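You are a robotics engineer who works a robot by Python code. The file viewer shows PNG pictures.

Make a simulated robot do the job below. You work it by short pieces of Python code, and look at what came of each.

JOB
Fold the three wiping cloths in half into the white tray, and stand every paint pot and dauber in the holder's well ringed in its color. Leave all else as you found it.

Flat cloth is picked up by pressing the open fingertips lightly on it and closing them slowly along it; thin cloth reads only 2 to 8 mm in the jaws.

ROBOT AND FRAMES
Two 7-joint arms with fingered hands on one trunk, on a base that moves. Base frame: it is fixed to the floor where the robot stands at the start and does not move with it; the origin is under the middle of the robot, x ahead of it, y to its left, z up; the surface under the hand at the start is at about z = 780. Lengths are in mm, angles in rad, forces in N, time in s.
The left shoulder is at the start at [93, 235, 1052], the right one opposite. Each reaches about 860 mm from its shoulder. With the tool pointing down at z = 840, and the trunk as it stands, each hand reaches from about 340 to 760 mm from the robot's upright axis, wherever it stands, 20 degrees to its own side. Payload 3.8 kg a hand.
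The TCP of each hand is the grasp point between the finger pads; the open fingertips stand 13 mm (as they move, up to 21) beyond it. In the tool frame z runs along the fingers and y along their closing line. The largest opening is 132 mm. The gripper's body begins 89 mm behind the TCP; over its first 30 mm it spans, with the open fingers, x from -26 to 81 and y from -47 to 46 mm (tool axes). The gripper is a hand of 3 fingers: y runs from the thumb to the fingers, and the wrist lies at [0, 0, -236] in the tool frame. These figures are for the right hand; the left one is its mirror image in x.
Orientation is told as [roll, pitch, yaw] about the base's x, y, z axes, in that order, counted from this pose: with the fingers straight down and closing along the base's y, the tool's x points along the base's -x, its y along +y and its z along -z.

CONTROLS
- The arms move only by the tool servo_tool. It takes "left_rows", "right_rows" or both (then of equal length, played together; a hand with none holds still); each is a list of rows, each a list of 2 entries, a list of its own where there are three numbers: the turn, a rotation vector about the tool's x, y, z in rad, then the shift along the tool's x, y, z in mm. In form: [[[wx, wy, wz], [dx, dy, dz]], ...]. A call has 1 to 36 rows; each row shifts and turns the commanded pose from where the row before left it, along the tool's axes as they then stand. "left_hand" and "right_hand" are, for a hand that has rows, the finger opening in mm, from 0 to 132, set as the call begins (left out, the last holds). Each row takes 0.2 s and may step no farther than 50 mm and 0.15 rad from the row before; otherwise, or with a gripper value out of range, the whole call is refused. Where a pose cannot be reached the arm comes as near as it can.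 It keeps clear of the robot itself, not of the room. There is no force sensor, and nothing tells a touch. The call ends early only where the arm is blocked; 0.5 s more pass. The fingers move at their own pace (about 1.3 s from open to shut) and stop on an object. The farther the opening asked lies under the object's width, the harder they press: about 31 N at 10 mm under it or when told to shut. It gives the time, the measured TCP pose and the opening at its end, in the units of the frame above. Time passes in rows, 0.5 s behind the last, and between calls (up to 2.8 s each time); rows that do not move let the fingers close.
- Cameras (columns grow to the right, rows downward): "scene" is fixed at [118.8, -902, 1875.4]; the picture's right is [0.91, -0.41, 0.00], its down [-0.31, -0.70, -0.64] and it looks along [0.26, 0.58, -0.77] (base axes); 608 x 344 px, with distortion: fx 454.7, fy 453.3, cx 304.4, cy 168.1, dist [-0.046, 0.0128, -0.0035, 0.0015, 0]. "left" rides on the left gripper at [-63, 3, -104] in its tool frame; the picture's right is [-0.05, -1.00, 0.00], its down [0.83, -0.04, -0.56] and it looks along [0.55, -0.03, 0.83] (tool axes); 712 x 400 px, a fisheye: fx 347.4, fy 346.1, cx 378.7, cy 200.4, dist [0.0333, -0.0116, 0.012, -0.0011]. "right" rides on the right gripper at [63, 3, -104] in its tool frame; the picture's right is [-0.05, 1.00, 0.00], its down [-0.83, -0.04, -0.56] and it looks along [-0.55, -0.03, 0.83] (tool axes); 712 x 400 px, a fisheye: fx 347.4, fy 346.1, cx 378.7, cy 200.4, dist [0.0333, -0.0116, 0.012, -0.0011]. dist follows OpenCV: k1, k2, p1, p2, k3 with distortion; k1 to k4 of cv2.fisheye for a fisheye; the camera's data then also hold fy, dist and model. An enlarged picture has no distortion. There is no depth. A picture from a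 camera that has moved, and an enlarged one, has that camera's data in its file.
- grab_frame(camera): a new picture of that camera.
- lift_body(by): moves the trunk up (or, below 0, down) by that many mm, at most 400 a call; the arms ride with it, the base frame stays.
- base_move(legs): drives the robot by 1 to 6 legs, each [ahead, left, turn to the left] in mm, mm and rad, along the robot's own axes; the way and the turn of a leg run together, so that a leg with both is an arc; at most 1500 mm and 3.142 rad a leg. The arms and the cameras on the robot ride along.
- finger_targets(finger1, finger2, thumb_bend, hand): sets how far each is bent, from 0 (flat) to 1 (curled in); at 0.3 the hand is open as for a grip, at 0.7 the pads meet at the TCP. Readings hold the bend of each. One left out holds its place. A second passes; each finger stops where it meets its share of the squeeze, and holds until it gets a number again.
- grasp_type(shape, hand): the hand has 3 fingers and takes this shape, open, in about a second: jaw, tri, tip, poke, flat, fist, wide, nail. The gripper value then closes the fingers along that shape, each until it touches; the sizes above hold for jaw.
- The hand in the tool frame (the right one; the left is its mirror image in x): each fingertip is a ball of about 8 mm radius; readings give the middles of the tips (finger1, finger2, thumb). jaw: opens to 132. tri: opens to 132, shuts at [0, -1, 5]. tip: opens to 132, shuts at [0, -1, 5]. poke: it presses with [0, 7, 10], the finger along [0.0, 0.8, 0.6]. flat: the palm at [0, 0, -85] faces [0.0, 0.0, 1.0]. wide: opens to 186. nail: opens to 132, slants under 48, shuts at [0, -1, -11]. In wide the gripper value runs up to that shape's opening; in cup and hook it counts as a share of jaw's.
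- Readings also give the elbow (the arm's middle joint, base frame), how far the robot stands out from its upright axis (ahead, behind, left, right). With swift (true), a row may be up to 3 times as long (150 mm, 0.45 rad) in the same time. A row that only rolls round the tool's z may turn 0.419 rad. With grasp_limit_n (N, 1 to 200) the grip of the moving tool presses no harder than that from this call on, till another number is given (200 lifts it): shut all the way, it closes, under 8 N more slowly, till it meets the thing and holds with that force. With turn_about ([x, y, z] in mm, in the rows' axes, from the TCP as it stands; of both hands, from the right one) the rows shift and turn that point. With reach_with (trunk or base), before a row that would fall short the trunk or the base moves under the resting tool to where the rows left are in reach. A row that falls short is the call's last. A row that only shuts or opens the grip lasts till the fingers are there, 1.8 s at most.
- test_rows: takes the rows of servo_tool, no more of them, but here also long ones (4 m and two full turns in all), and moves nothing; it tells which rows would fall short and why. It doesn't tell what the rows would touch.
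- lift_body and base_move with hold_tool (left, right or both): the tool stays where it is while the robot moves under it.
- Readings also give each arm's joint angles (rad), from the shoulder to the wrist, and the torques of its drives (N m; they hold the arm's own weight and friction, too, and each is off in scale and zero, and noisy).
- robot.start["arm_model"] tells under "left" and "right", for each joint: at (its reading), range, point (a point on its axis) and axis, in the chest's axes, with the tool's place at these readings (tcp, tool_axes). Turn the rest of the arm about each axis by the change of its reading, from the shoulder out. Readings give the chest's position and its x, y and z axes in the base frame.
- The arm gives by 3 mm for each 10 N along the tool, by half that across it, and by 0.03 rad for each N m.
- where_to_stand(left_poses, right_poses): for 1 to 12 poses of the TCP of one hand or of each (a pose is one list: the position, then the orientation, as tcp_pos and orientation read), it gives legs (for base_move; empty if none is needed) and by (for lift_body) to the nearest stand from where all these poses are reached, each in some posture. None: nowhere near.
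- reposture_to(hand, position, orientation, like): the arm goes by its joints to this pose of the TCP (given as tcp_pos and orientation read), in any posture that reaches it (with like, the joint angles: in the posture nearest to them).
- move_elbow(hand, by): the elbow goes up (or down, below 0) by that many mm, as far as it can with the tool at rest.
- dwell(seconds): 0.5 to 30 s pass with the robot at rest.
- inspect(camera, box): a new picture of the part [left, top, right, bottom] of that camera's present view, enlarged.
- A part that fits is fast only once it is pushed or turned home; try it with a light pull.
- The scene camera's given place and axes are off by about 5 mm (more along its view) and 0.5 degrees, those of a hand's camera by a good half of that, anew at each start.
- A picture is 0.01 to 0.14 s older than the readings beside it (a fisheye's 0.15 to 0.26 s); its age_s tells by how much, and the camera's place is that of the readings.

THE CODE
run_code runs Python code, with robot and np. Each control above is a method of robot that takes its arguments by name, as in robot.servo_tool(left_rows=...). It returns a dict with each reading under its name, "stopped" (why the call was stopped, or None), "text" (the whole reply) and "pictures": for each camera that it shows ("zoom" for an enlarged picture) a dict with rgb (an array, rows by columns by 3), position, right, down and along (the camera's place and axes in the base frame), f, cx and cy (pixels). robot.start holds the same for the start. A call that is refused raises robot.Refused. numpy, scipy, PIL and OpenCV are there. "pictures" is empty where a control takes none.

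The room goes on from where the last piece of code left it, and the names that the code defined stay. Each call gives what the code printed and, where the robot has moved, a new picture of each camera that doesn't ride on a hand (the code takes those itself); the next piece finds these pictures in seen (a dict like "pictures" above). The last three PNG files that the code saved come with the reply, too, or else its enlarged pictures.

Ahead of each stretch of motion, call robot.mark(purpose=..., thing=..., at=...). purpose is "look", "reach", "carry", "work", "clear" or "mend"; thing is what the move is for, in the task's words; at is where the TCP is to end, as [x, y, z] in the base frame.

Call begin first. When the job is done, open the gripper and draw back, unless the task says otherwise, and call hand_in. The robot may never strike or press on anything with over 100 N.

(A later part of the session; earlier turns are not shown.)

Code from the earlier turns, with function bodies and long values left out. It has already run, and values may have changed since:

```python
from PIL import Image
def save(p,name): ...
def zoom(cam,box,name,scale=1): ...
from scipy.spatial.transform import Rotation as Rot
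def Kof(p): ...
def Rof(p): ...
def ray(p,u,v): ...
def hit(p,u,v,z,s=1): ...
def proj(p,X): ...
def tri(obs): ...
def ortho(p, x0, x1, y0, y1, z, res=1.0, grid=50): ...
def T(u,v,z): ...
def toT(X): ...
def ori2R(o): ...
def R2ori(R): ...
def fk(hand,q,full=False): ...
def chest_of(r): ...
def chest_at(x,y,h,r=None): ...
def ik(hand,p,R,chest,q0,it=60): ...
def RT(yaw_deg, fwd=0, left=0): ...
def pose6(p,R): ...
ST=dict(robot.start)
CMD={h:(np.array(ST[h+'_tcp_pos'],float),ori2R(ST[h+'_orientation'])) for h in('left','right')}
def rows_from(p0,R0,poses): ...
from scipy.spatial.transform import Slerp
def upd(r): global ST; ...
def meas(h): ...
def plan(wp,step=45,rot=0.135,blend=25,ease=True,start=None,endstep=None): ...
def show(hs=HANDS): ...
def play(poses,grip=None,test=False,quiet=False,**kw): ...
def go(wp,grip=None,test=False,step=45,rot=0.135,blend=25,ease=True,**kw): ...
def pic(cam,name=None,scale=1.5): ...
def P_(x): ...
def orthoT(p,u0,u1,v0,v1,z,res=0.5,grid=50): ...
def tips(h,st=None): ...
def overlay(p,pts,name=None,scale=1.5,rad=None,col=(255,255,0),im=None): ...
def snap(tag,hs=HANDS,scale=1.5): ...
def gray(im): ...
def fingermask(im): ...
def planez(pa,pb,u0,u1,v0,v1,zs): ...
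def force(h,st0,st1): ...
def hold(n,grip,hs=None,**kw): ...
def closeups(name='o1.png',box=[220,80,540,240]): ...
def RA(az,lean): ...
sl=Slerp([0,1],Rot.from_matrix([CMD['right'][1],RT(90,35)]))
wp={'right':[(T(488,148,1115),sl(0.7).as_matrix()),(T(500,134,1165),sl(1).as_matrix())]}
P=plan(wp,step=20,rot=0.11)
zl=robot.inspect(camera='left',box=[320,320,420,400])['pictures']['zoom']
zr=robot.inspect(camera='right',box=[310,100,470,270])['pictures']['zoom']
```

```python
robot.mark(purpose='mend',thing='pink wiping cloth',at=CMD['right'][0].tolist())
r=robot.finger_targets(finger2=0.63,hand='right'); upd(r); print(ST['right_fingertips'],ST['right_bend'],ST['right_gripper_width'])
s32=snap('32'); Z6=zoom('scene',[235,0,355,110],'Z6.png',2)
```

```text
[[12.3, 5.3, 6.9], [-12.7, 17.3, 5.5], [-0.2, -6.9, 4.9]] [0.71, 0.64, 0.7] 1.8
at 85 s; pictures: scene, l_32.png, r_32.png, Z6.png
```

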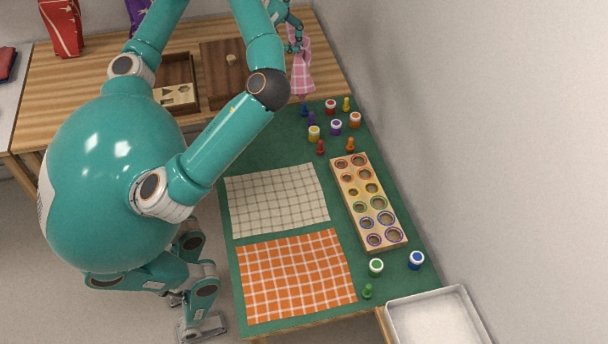

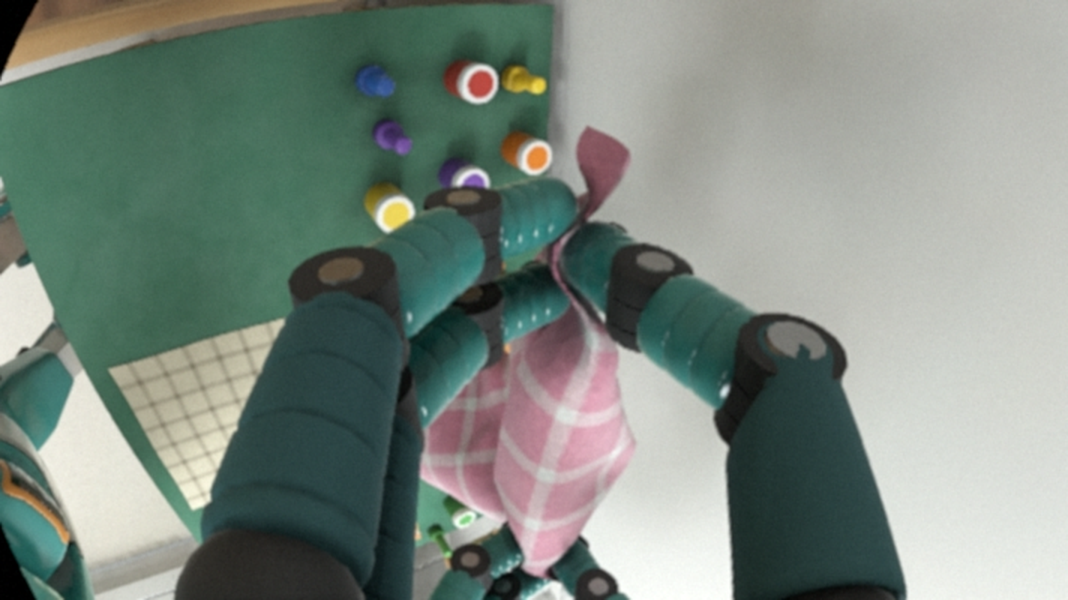

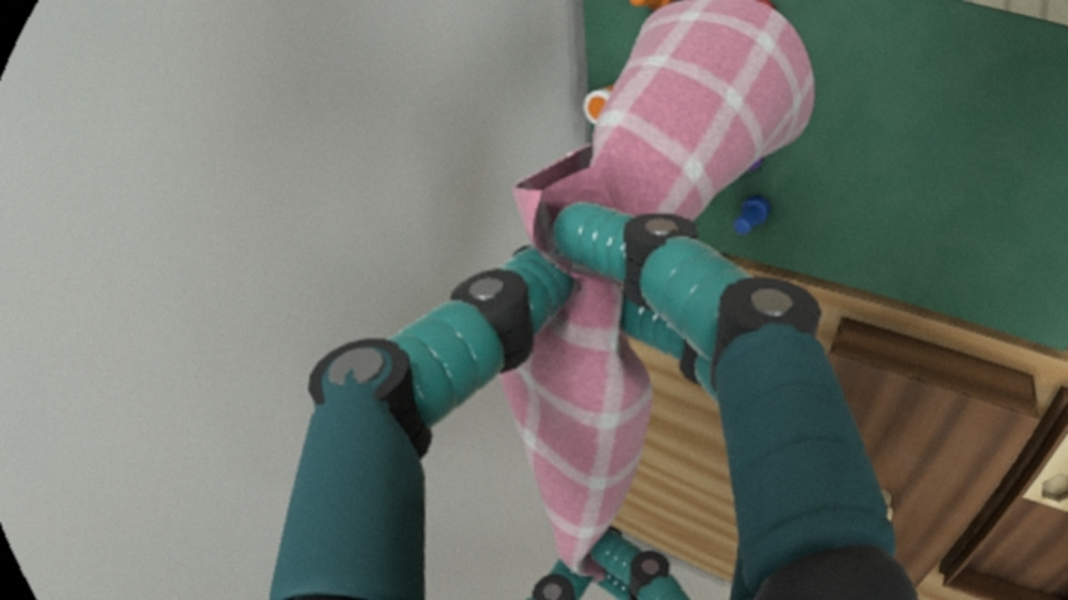

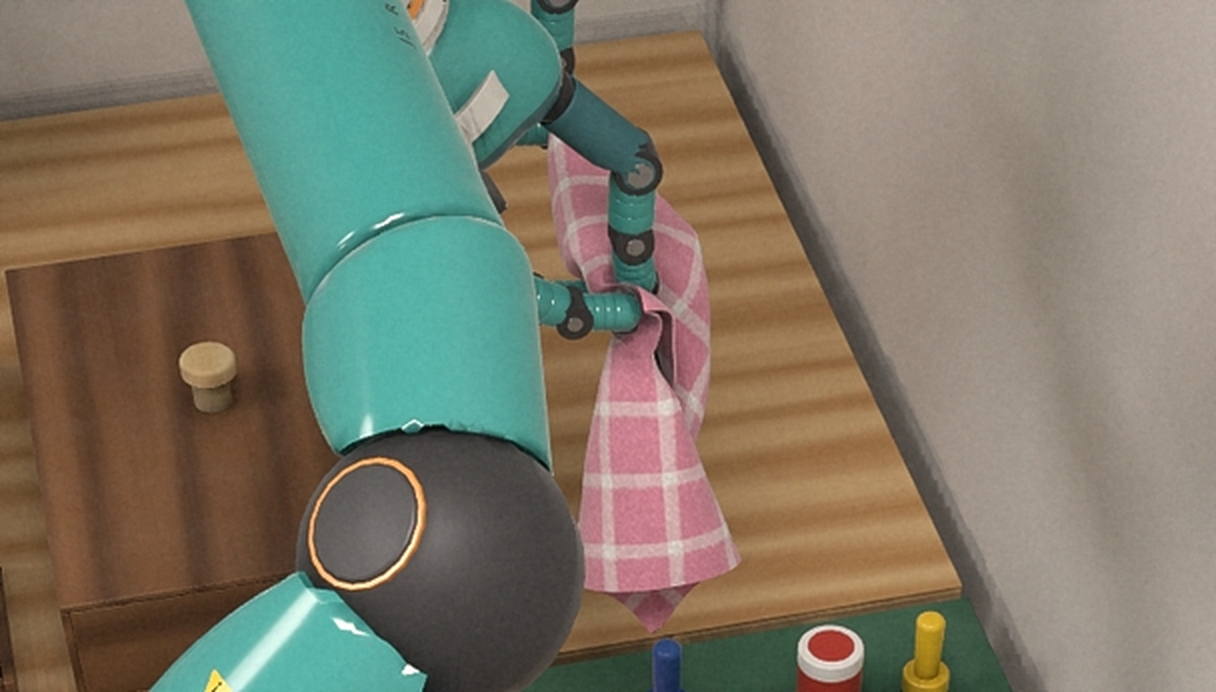

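```python
zl=robot.inspect(camera='left',box=[300,310,410,400])['pictures']['zoom']; zr=robot.inspect(camera='right',box=[320,90,480,260])['pictures']['zoom']
Image.fromarray(np.hstack([zl['rgb'],zr['rgb']])).save('o1.png')
Z6=zoom('scene',[278,28,328,68],'Z6.png',2)
```

```text
at 85 s; pictures: o1.png, Z6.png
```

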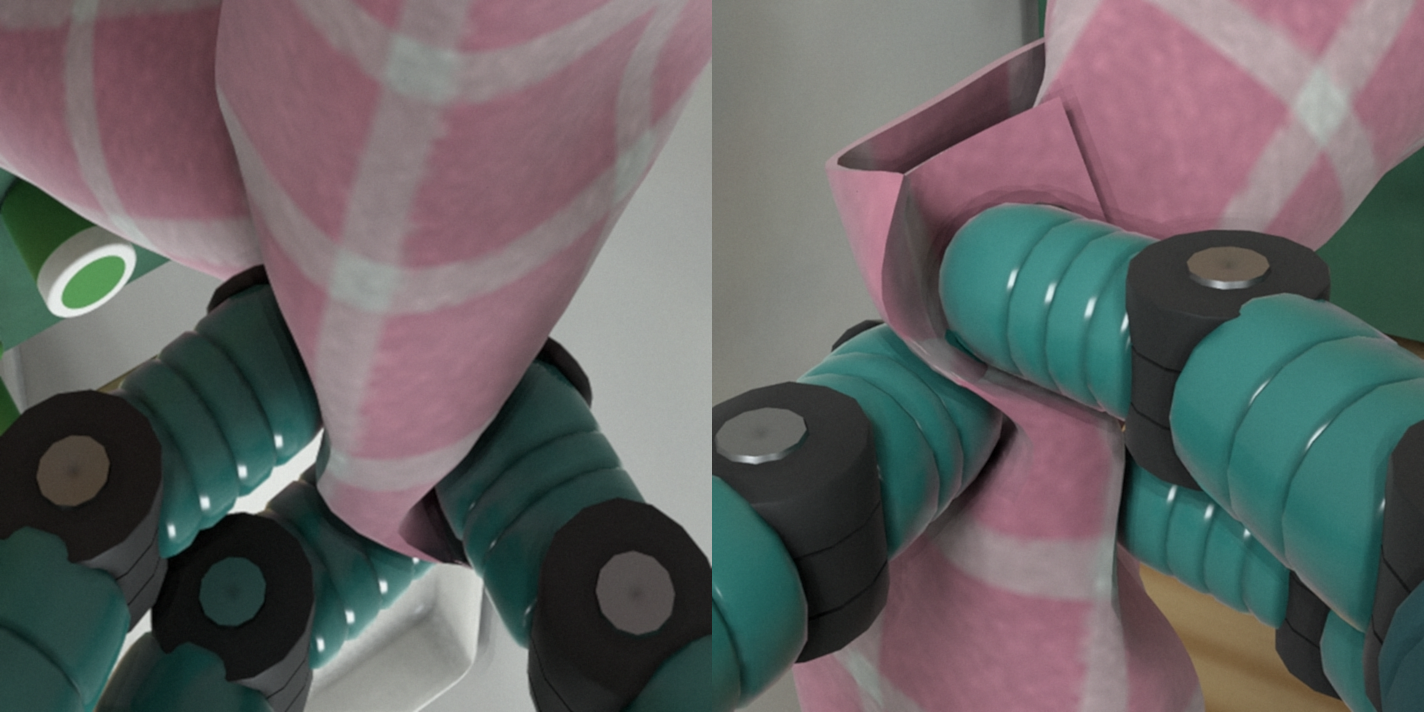

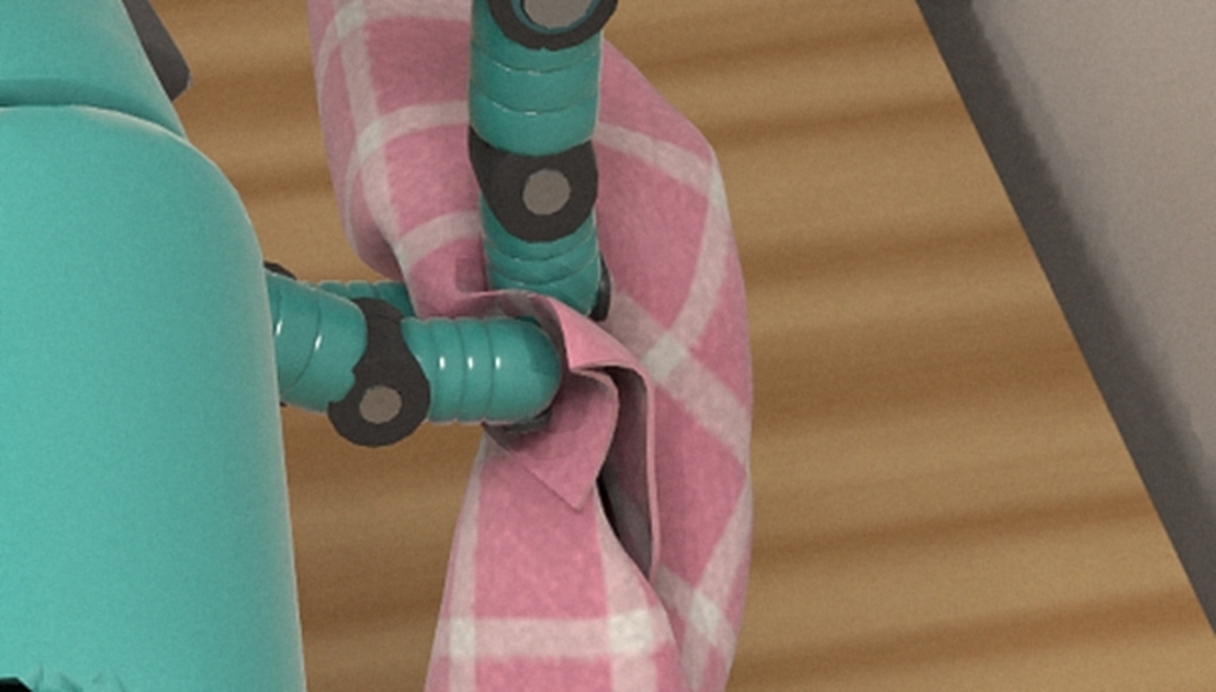

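```python
r=robot.finger_targets(finger2=0.38,hand='right'); upd(r); print(ST['right_fingertips'],ST['right_bend'],ST['right_gripper_width'])
s33=snap('33'); Z6=zoom('scene',[235,0,355,110],'Z6.png',2)
```

```text
[[11.6, 6.0, 6.7], [-12.4, 37.0, 8.5], [0.5, -6.8, 5.3]] [0.7, 0.52, 0.7] 1.4
at 87 s; pictures: scene, l_33.png, r_33.png, Z6.png
```

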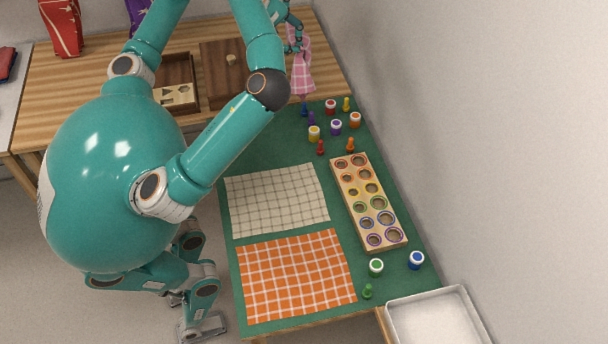

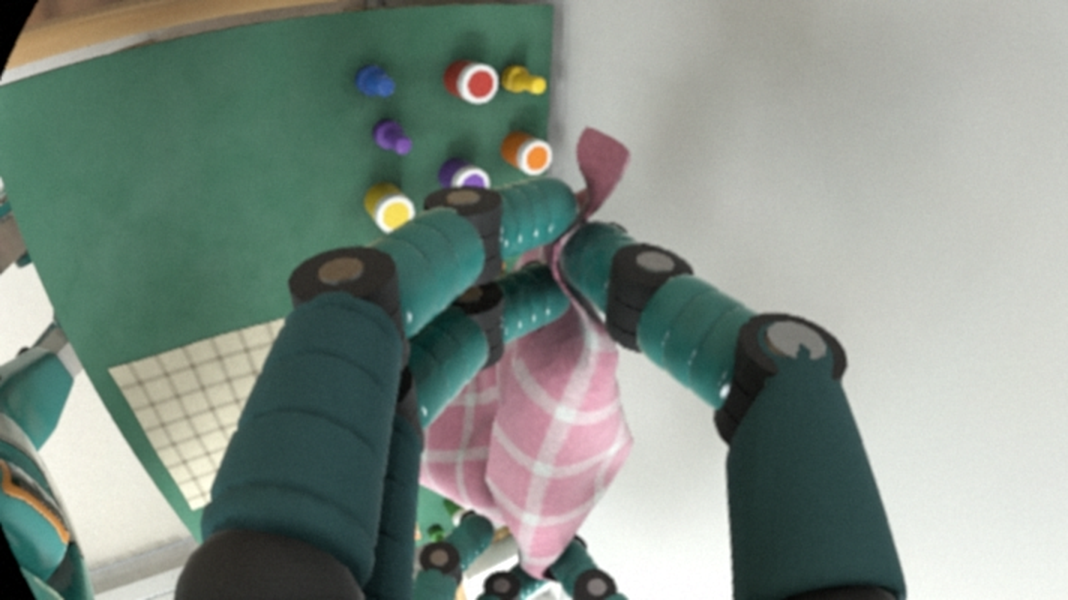

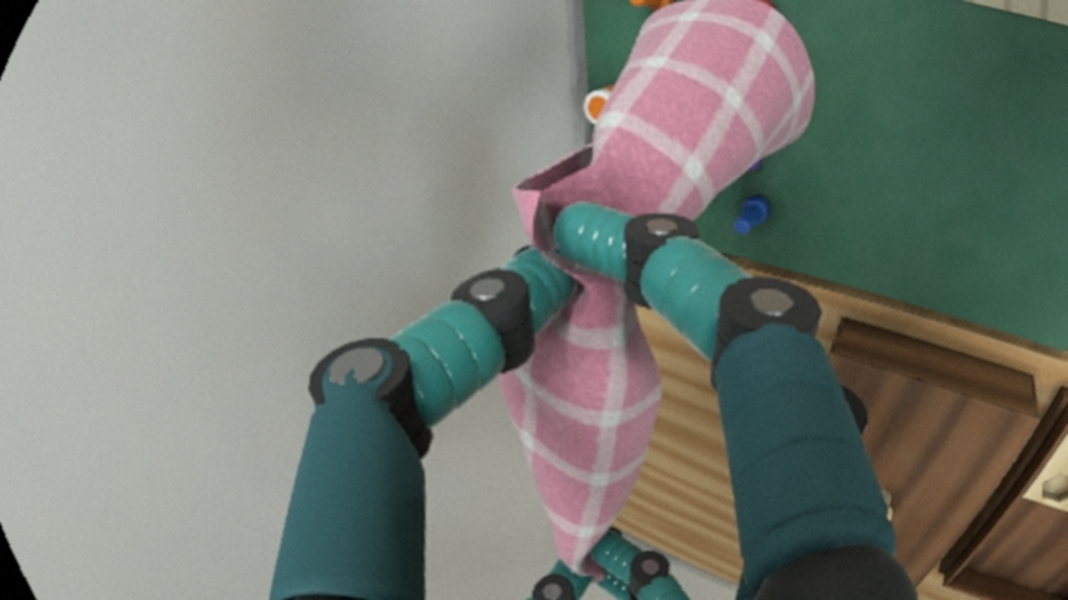

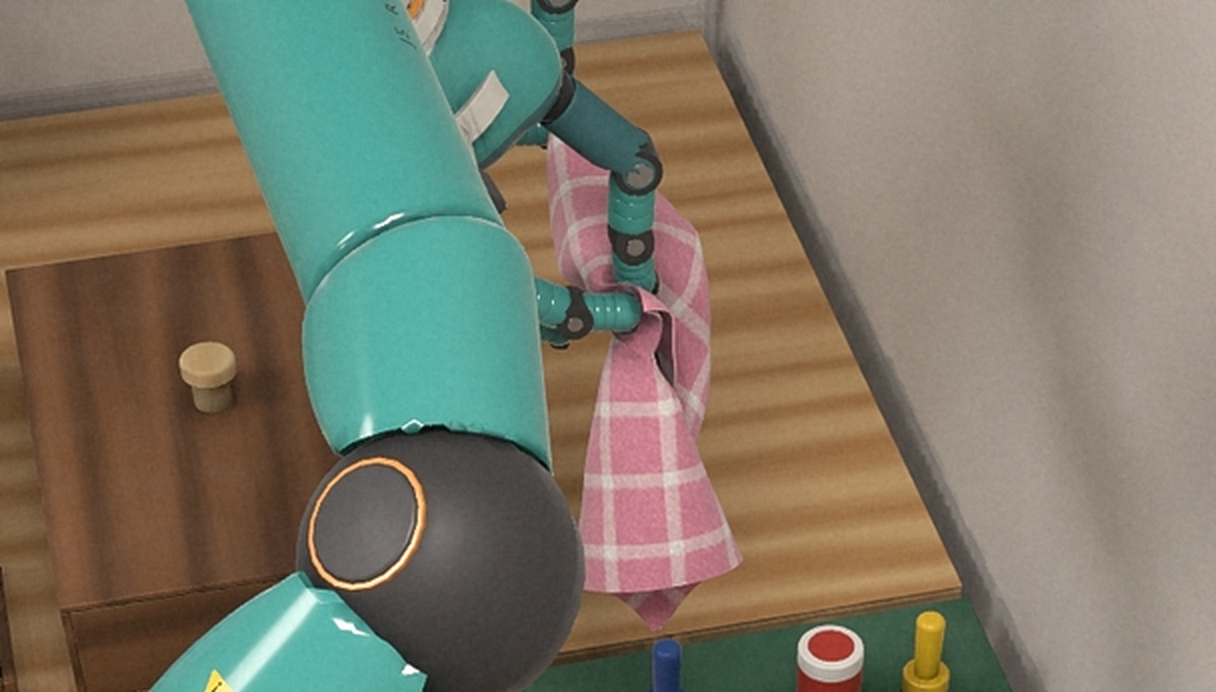

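```python
zl=robot.inspect(camera='left',box=[290,300,410,400])['pictures']['zoom']
r=robot.finger_targets(finger2=0.75,hand='right'); upd(r); print(ST['right_fingertips'],ST['right_bend'],ST['right_gripper_width'])
r=robot.dwell(seconds=0.8); upd(r); print(ST['right_fingertips'],ST['right_bend'],ST['right_gripper_width'])
zl2=robot.inspect(camera='left',box=[290,300,410,400])['pictures']['zoom']; zr=robot.inspect(camera='right',box=[320,90,480,260])['pictures']['zoom']
Image.fromarray(np.hstack([zl['rgb'],zl2['rgb']])).save('o1.png'); Image.fromarray(zr['rgb']).save('o2.png')
```

```text
[[11.6, 6.0, 6.7], [-11.2, 21.2, 8.3], [0.5, -6.8, 5.3]] [0.7, 0.61, 0.7] 1.4
[[12.7, 5.2, 6.5], [-11.8, 9.4, 5.5], [0.5, -6.8, 5.3]] [0.7, 0.69, 0.7] 1.6
at 90 s; pictures: scene, o1.png, o2.png
```

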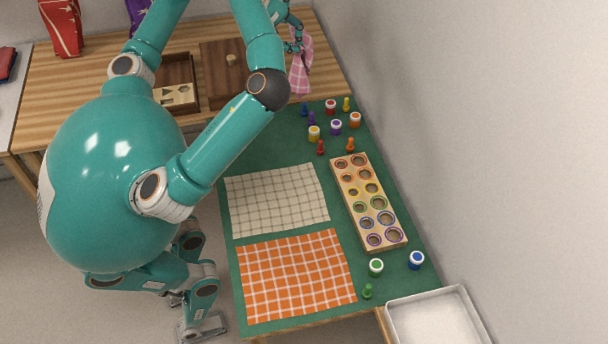

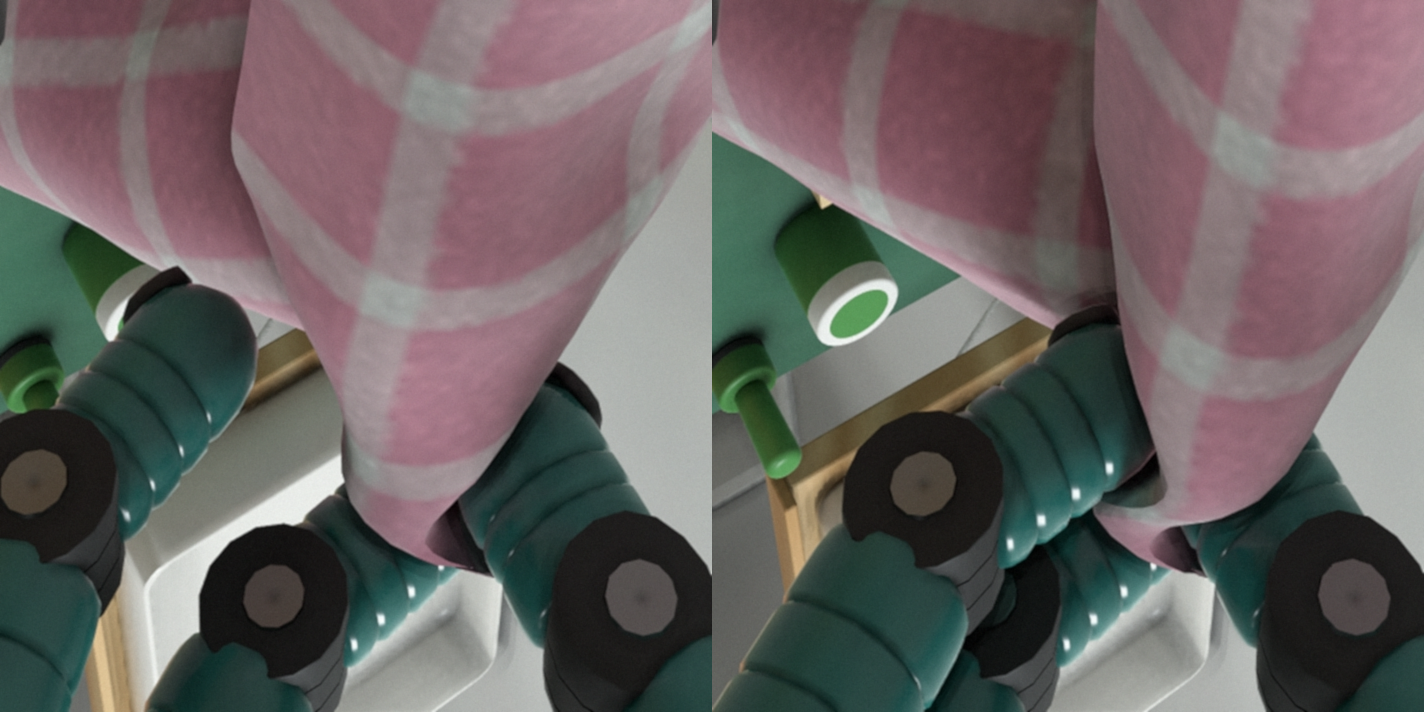

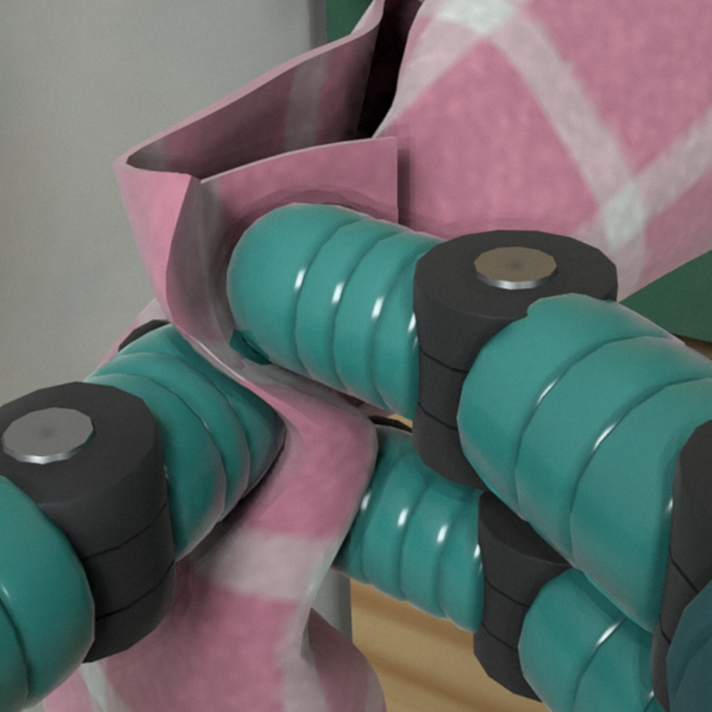

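```python
r=robot.finger_targets(finger1=0.6,hand='right'); upd(r); print(ST['right_fingertips'],ST['right_bend'],ST['right_gripper_width'])
s34=snap('34'); Z6=zoom('scene',[235,0,355,110],'Z6.png',2)
```

```text
[[11.7, 14.2, 6.9], [-12.3, 10.9, 5.4], [0.2, -3.3, 3.0]] [0.65, 0.68, 0.7] 6.7
at 93 s; pictures: scene, l_34.png, r_34.png, Z6.png
```

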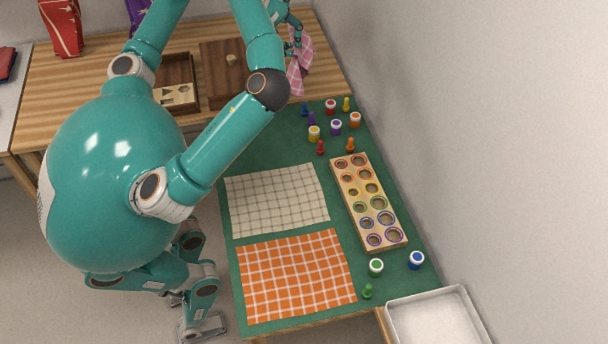

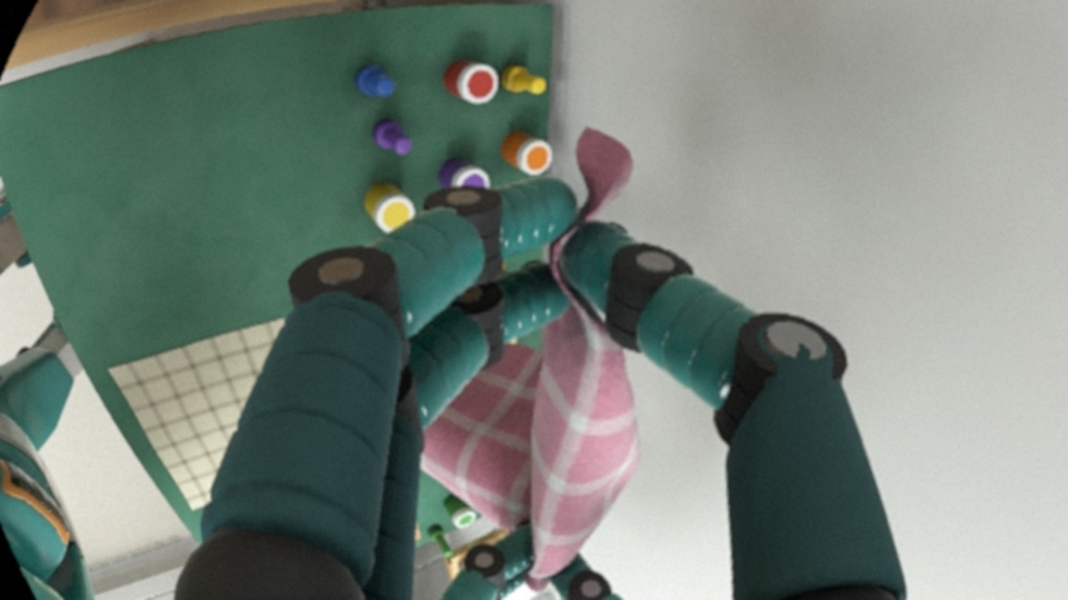

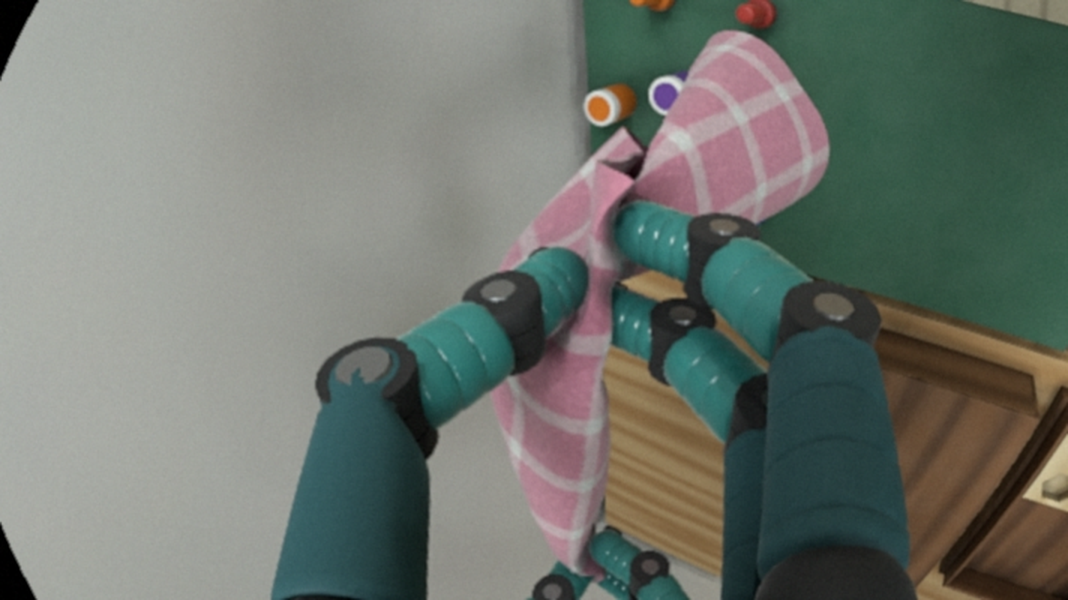

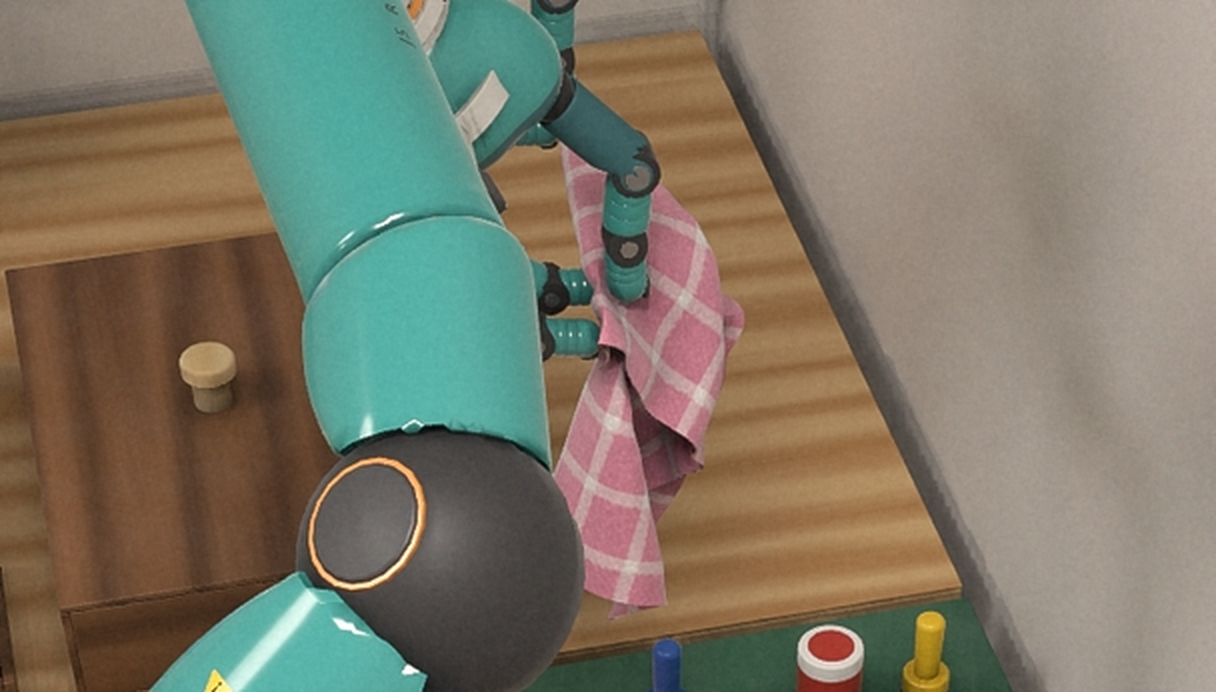

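```python
s35=snap('35',['right']); 
zl=robot.inspect(camera='left',box=[280,260,440,400])['pictures']['zoom']; zr=robot.inspect(camera='right',box=[330,60,520,260])['pictures']['zoom']
Image.fromarray(np.hstack([zl['rgb'],zr['rgb']])).save('o1.png')
Z6=zoom('scene',[265,10,345,105],'Z6.png',2)
```

```text
at 95 s; pictures: r_35.png, o1.png, Z6.png
```

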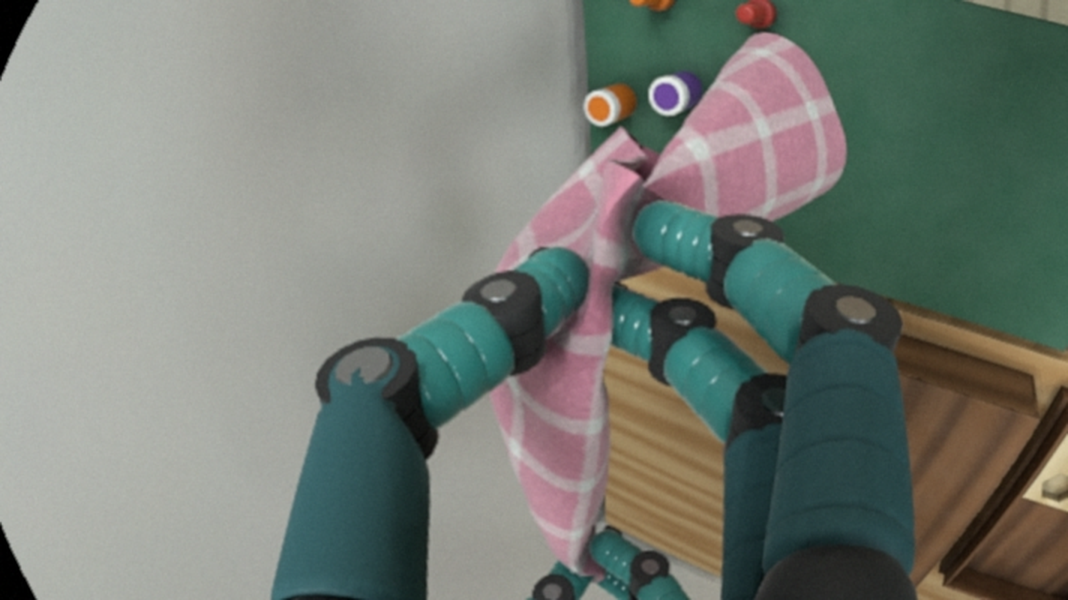

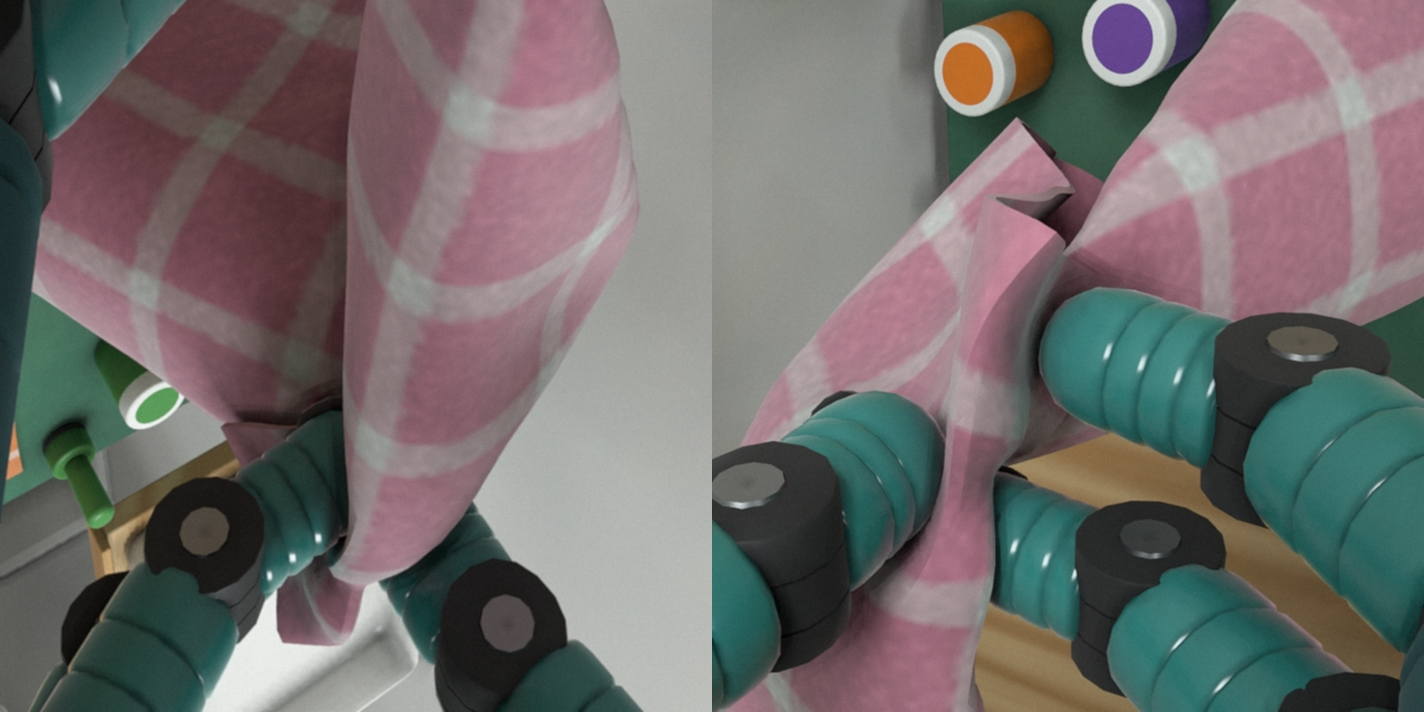

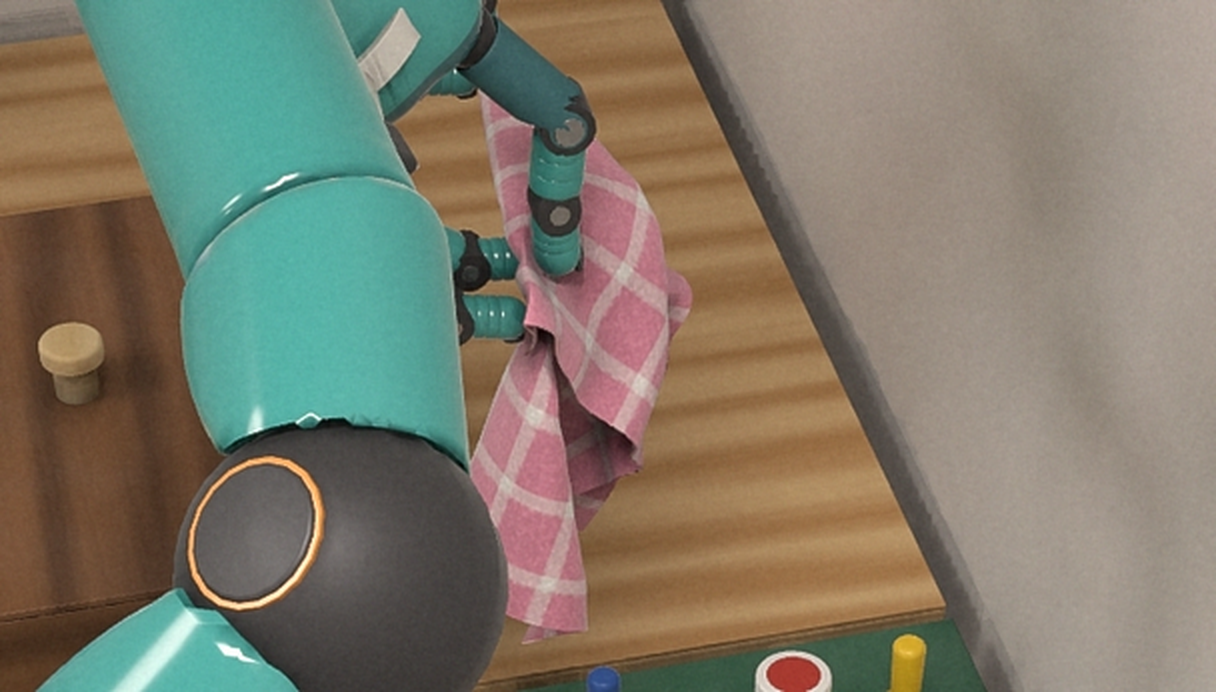

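```python
r=robot.finger_targets(finger1=0.42,hand='right'); upd(r); print(ST['right_fingertips'],ST['right_bend'],ST['right_gripper_width'])
```

```text
[[12.2, 43.1, 7.0], [-12.3, 10.9, 5.4], [0.2, -3.3, 3.0]] [0.49, 0.68, 0.7] 31.8
at 97 s; pictures: scene
```

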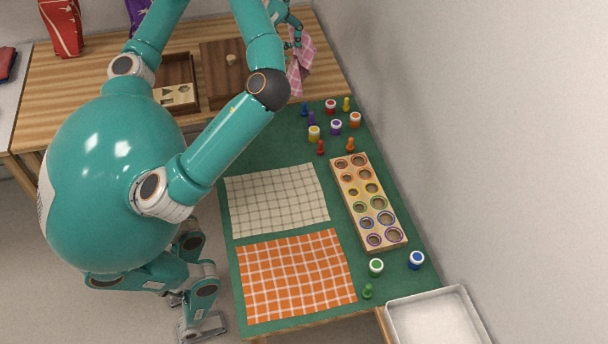

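```python
s36=snap('36',['right']); 
zl=robot.inspect(camera='left',box=[240,260,420,400])['pictures']['zoom']; zr=robot.inspect(camera='right',box=[350,60,560,260])['pictures']['zoom']
Image.fromarray(np.hstack([zl['rgb'],zr['rgb']])).save('o1.png')
Z6=zoom('scene',[265,10,345,105],'Z6.png',2)
```

```text
at 97 s; pictures: r_36.png, o1.png, Z6.png
```

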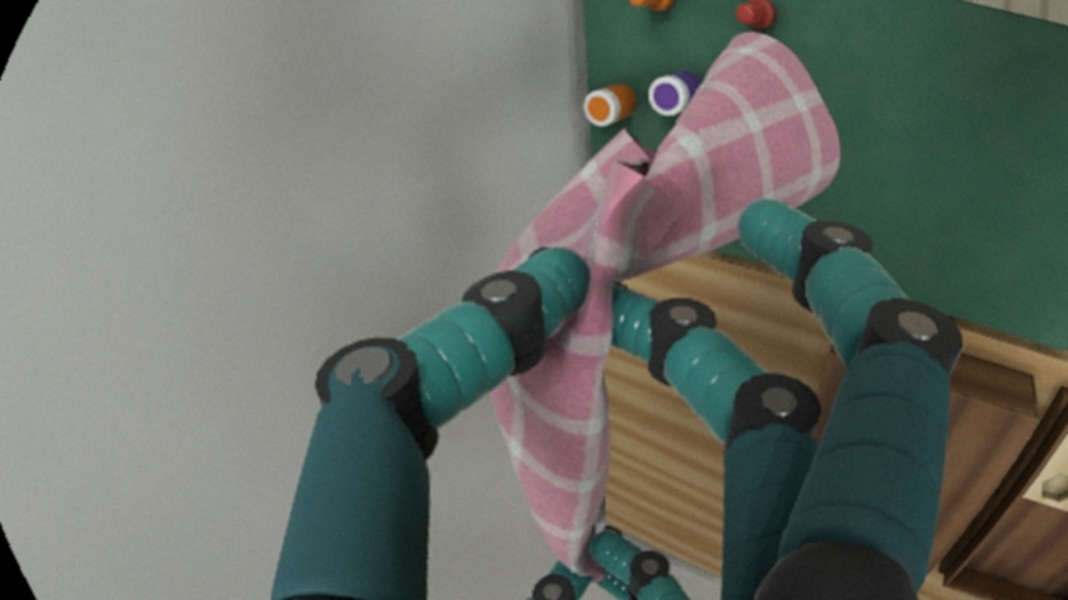

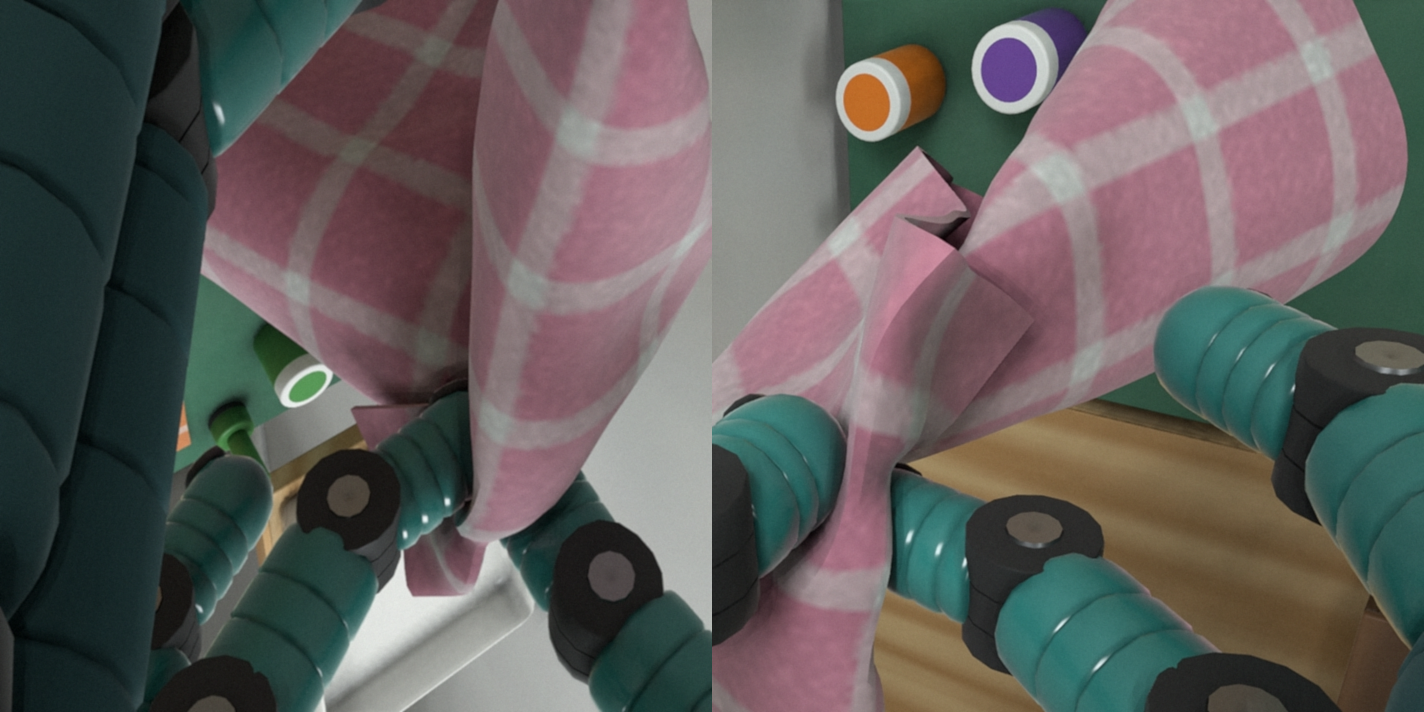

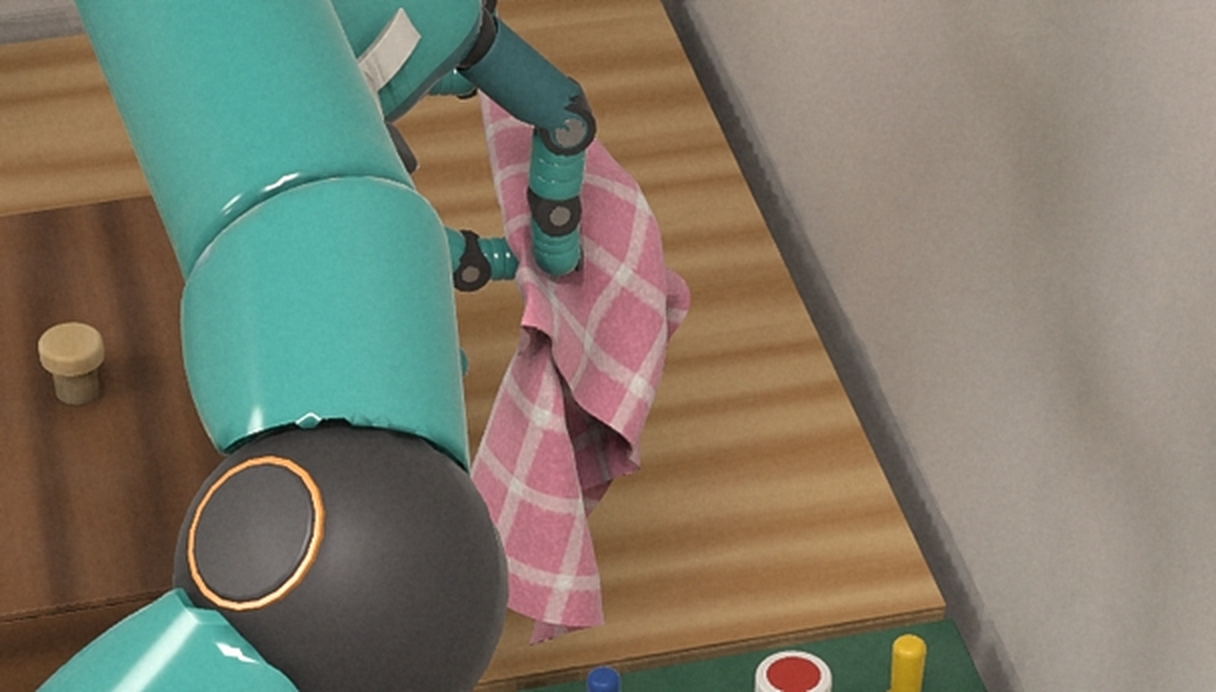

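```python
r=robot.finger_targets(finger1=0.75,hand='right'); upd(r); print(ST['right_fingertips'],ST['right_bend'],ST['right_gripper_width'])
r=robot.dwell(seconds=1.8); upd(r); print(ST['right_fingertips'],ST['right_bend'],ST['right_gripper_width'])
zr=robot.inspect(camera='right',box=[320,90,480,260])['pictures']['zoom']; Image.fromarray(zr['rgb']).save('o2.png')
if ST['right_fingertips'][0][1]<13:
    r=robot.finger_targets(finger2=0.58,hand='right'); upd(r); print(ST['right_fingertips'],ST['right_bend'],ST['right_gripper_width'])
```

```text
[[12.1, 34.7, 4.6], [-12.3, 10.9, 5.4], [0.2, -3.3, 3.0]] [0.53, 0.68, 0.7] 24.8
[[11.4, 14.0, 3.0], [-12.3, 10.9, 5.4], [0.2, -3.3, 3.0]] [0.67, 0.68, 0.7] 5.4
at 101 s; pictures: scene, o2.png
```

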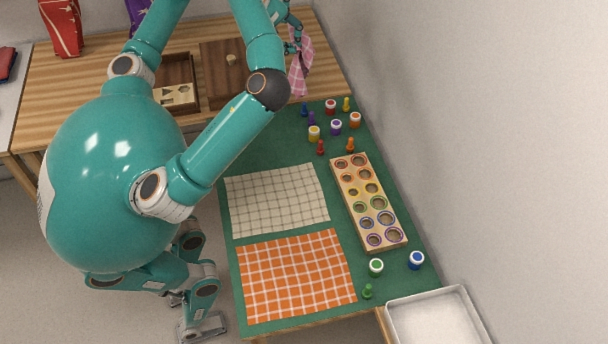

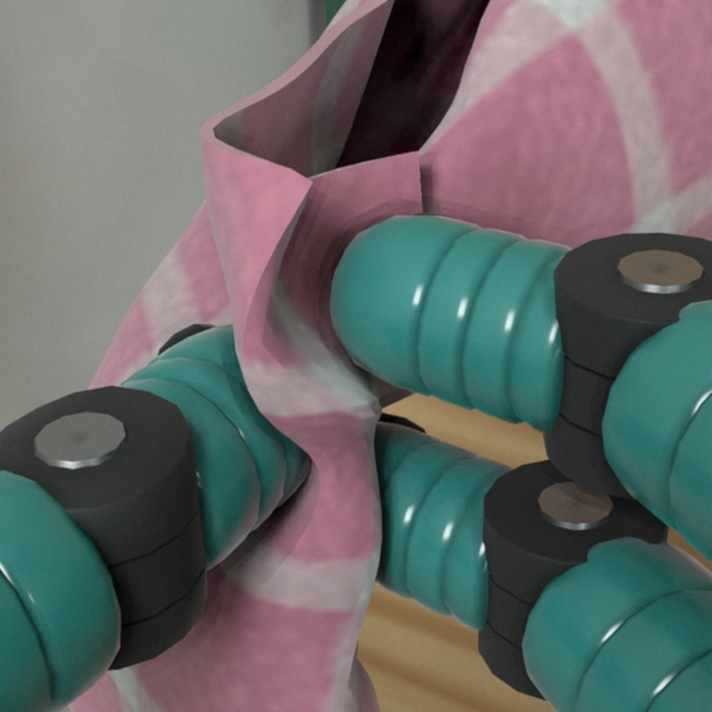

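```python
s37=snap('37'); 
Z6=zoom('scene',[235,0,355,130],'Z6.png',2)
```

```text
at 102 s; pictures: l_37.png, r_37.png, Z6.png
```

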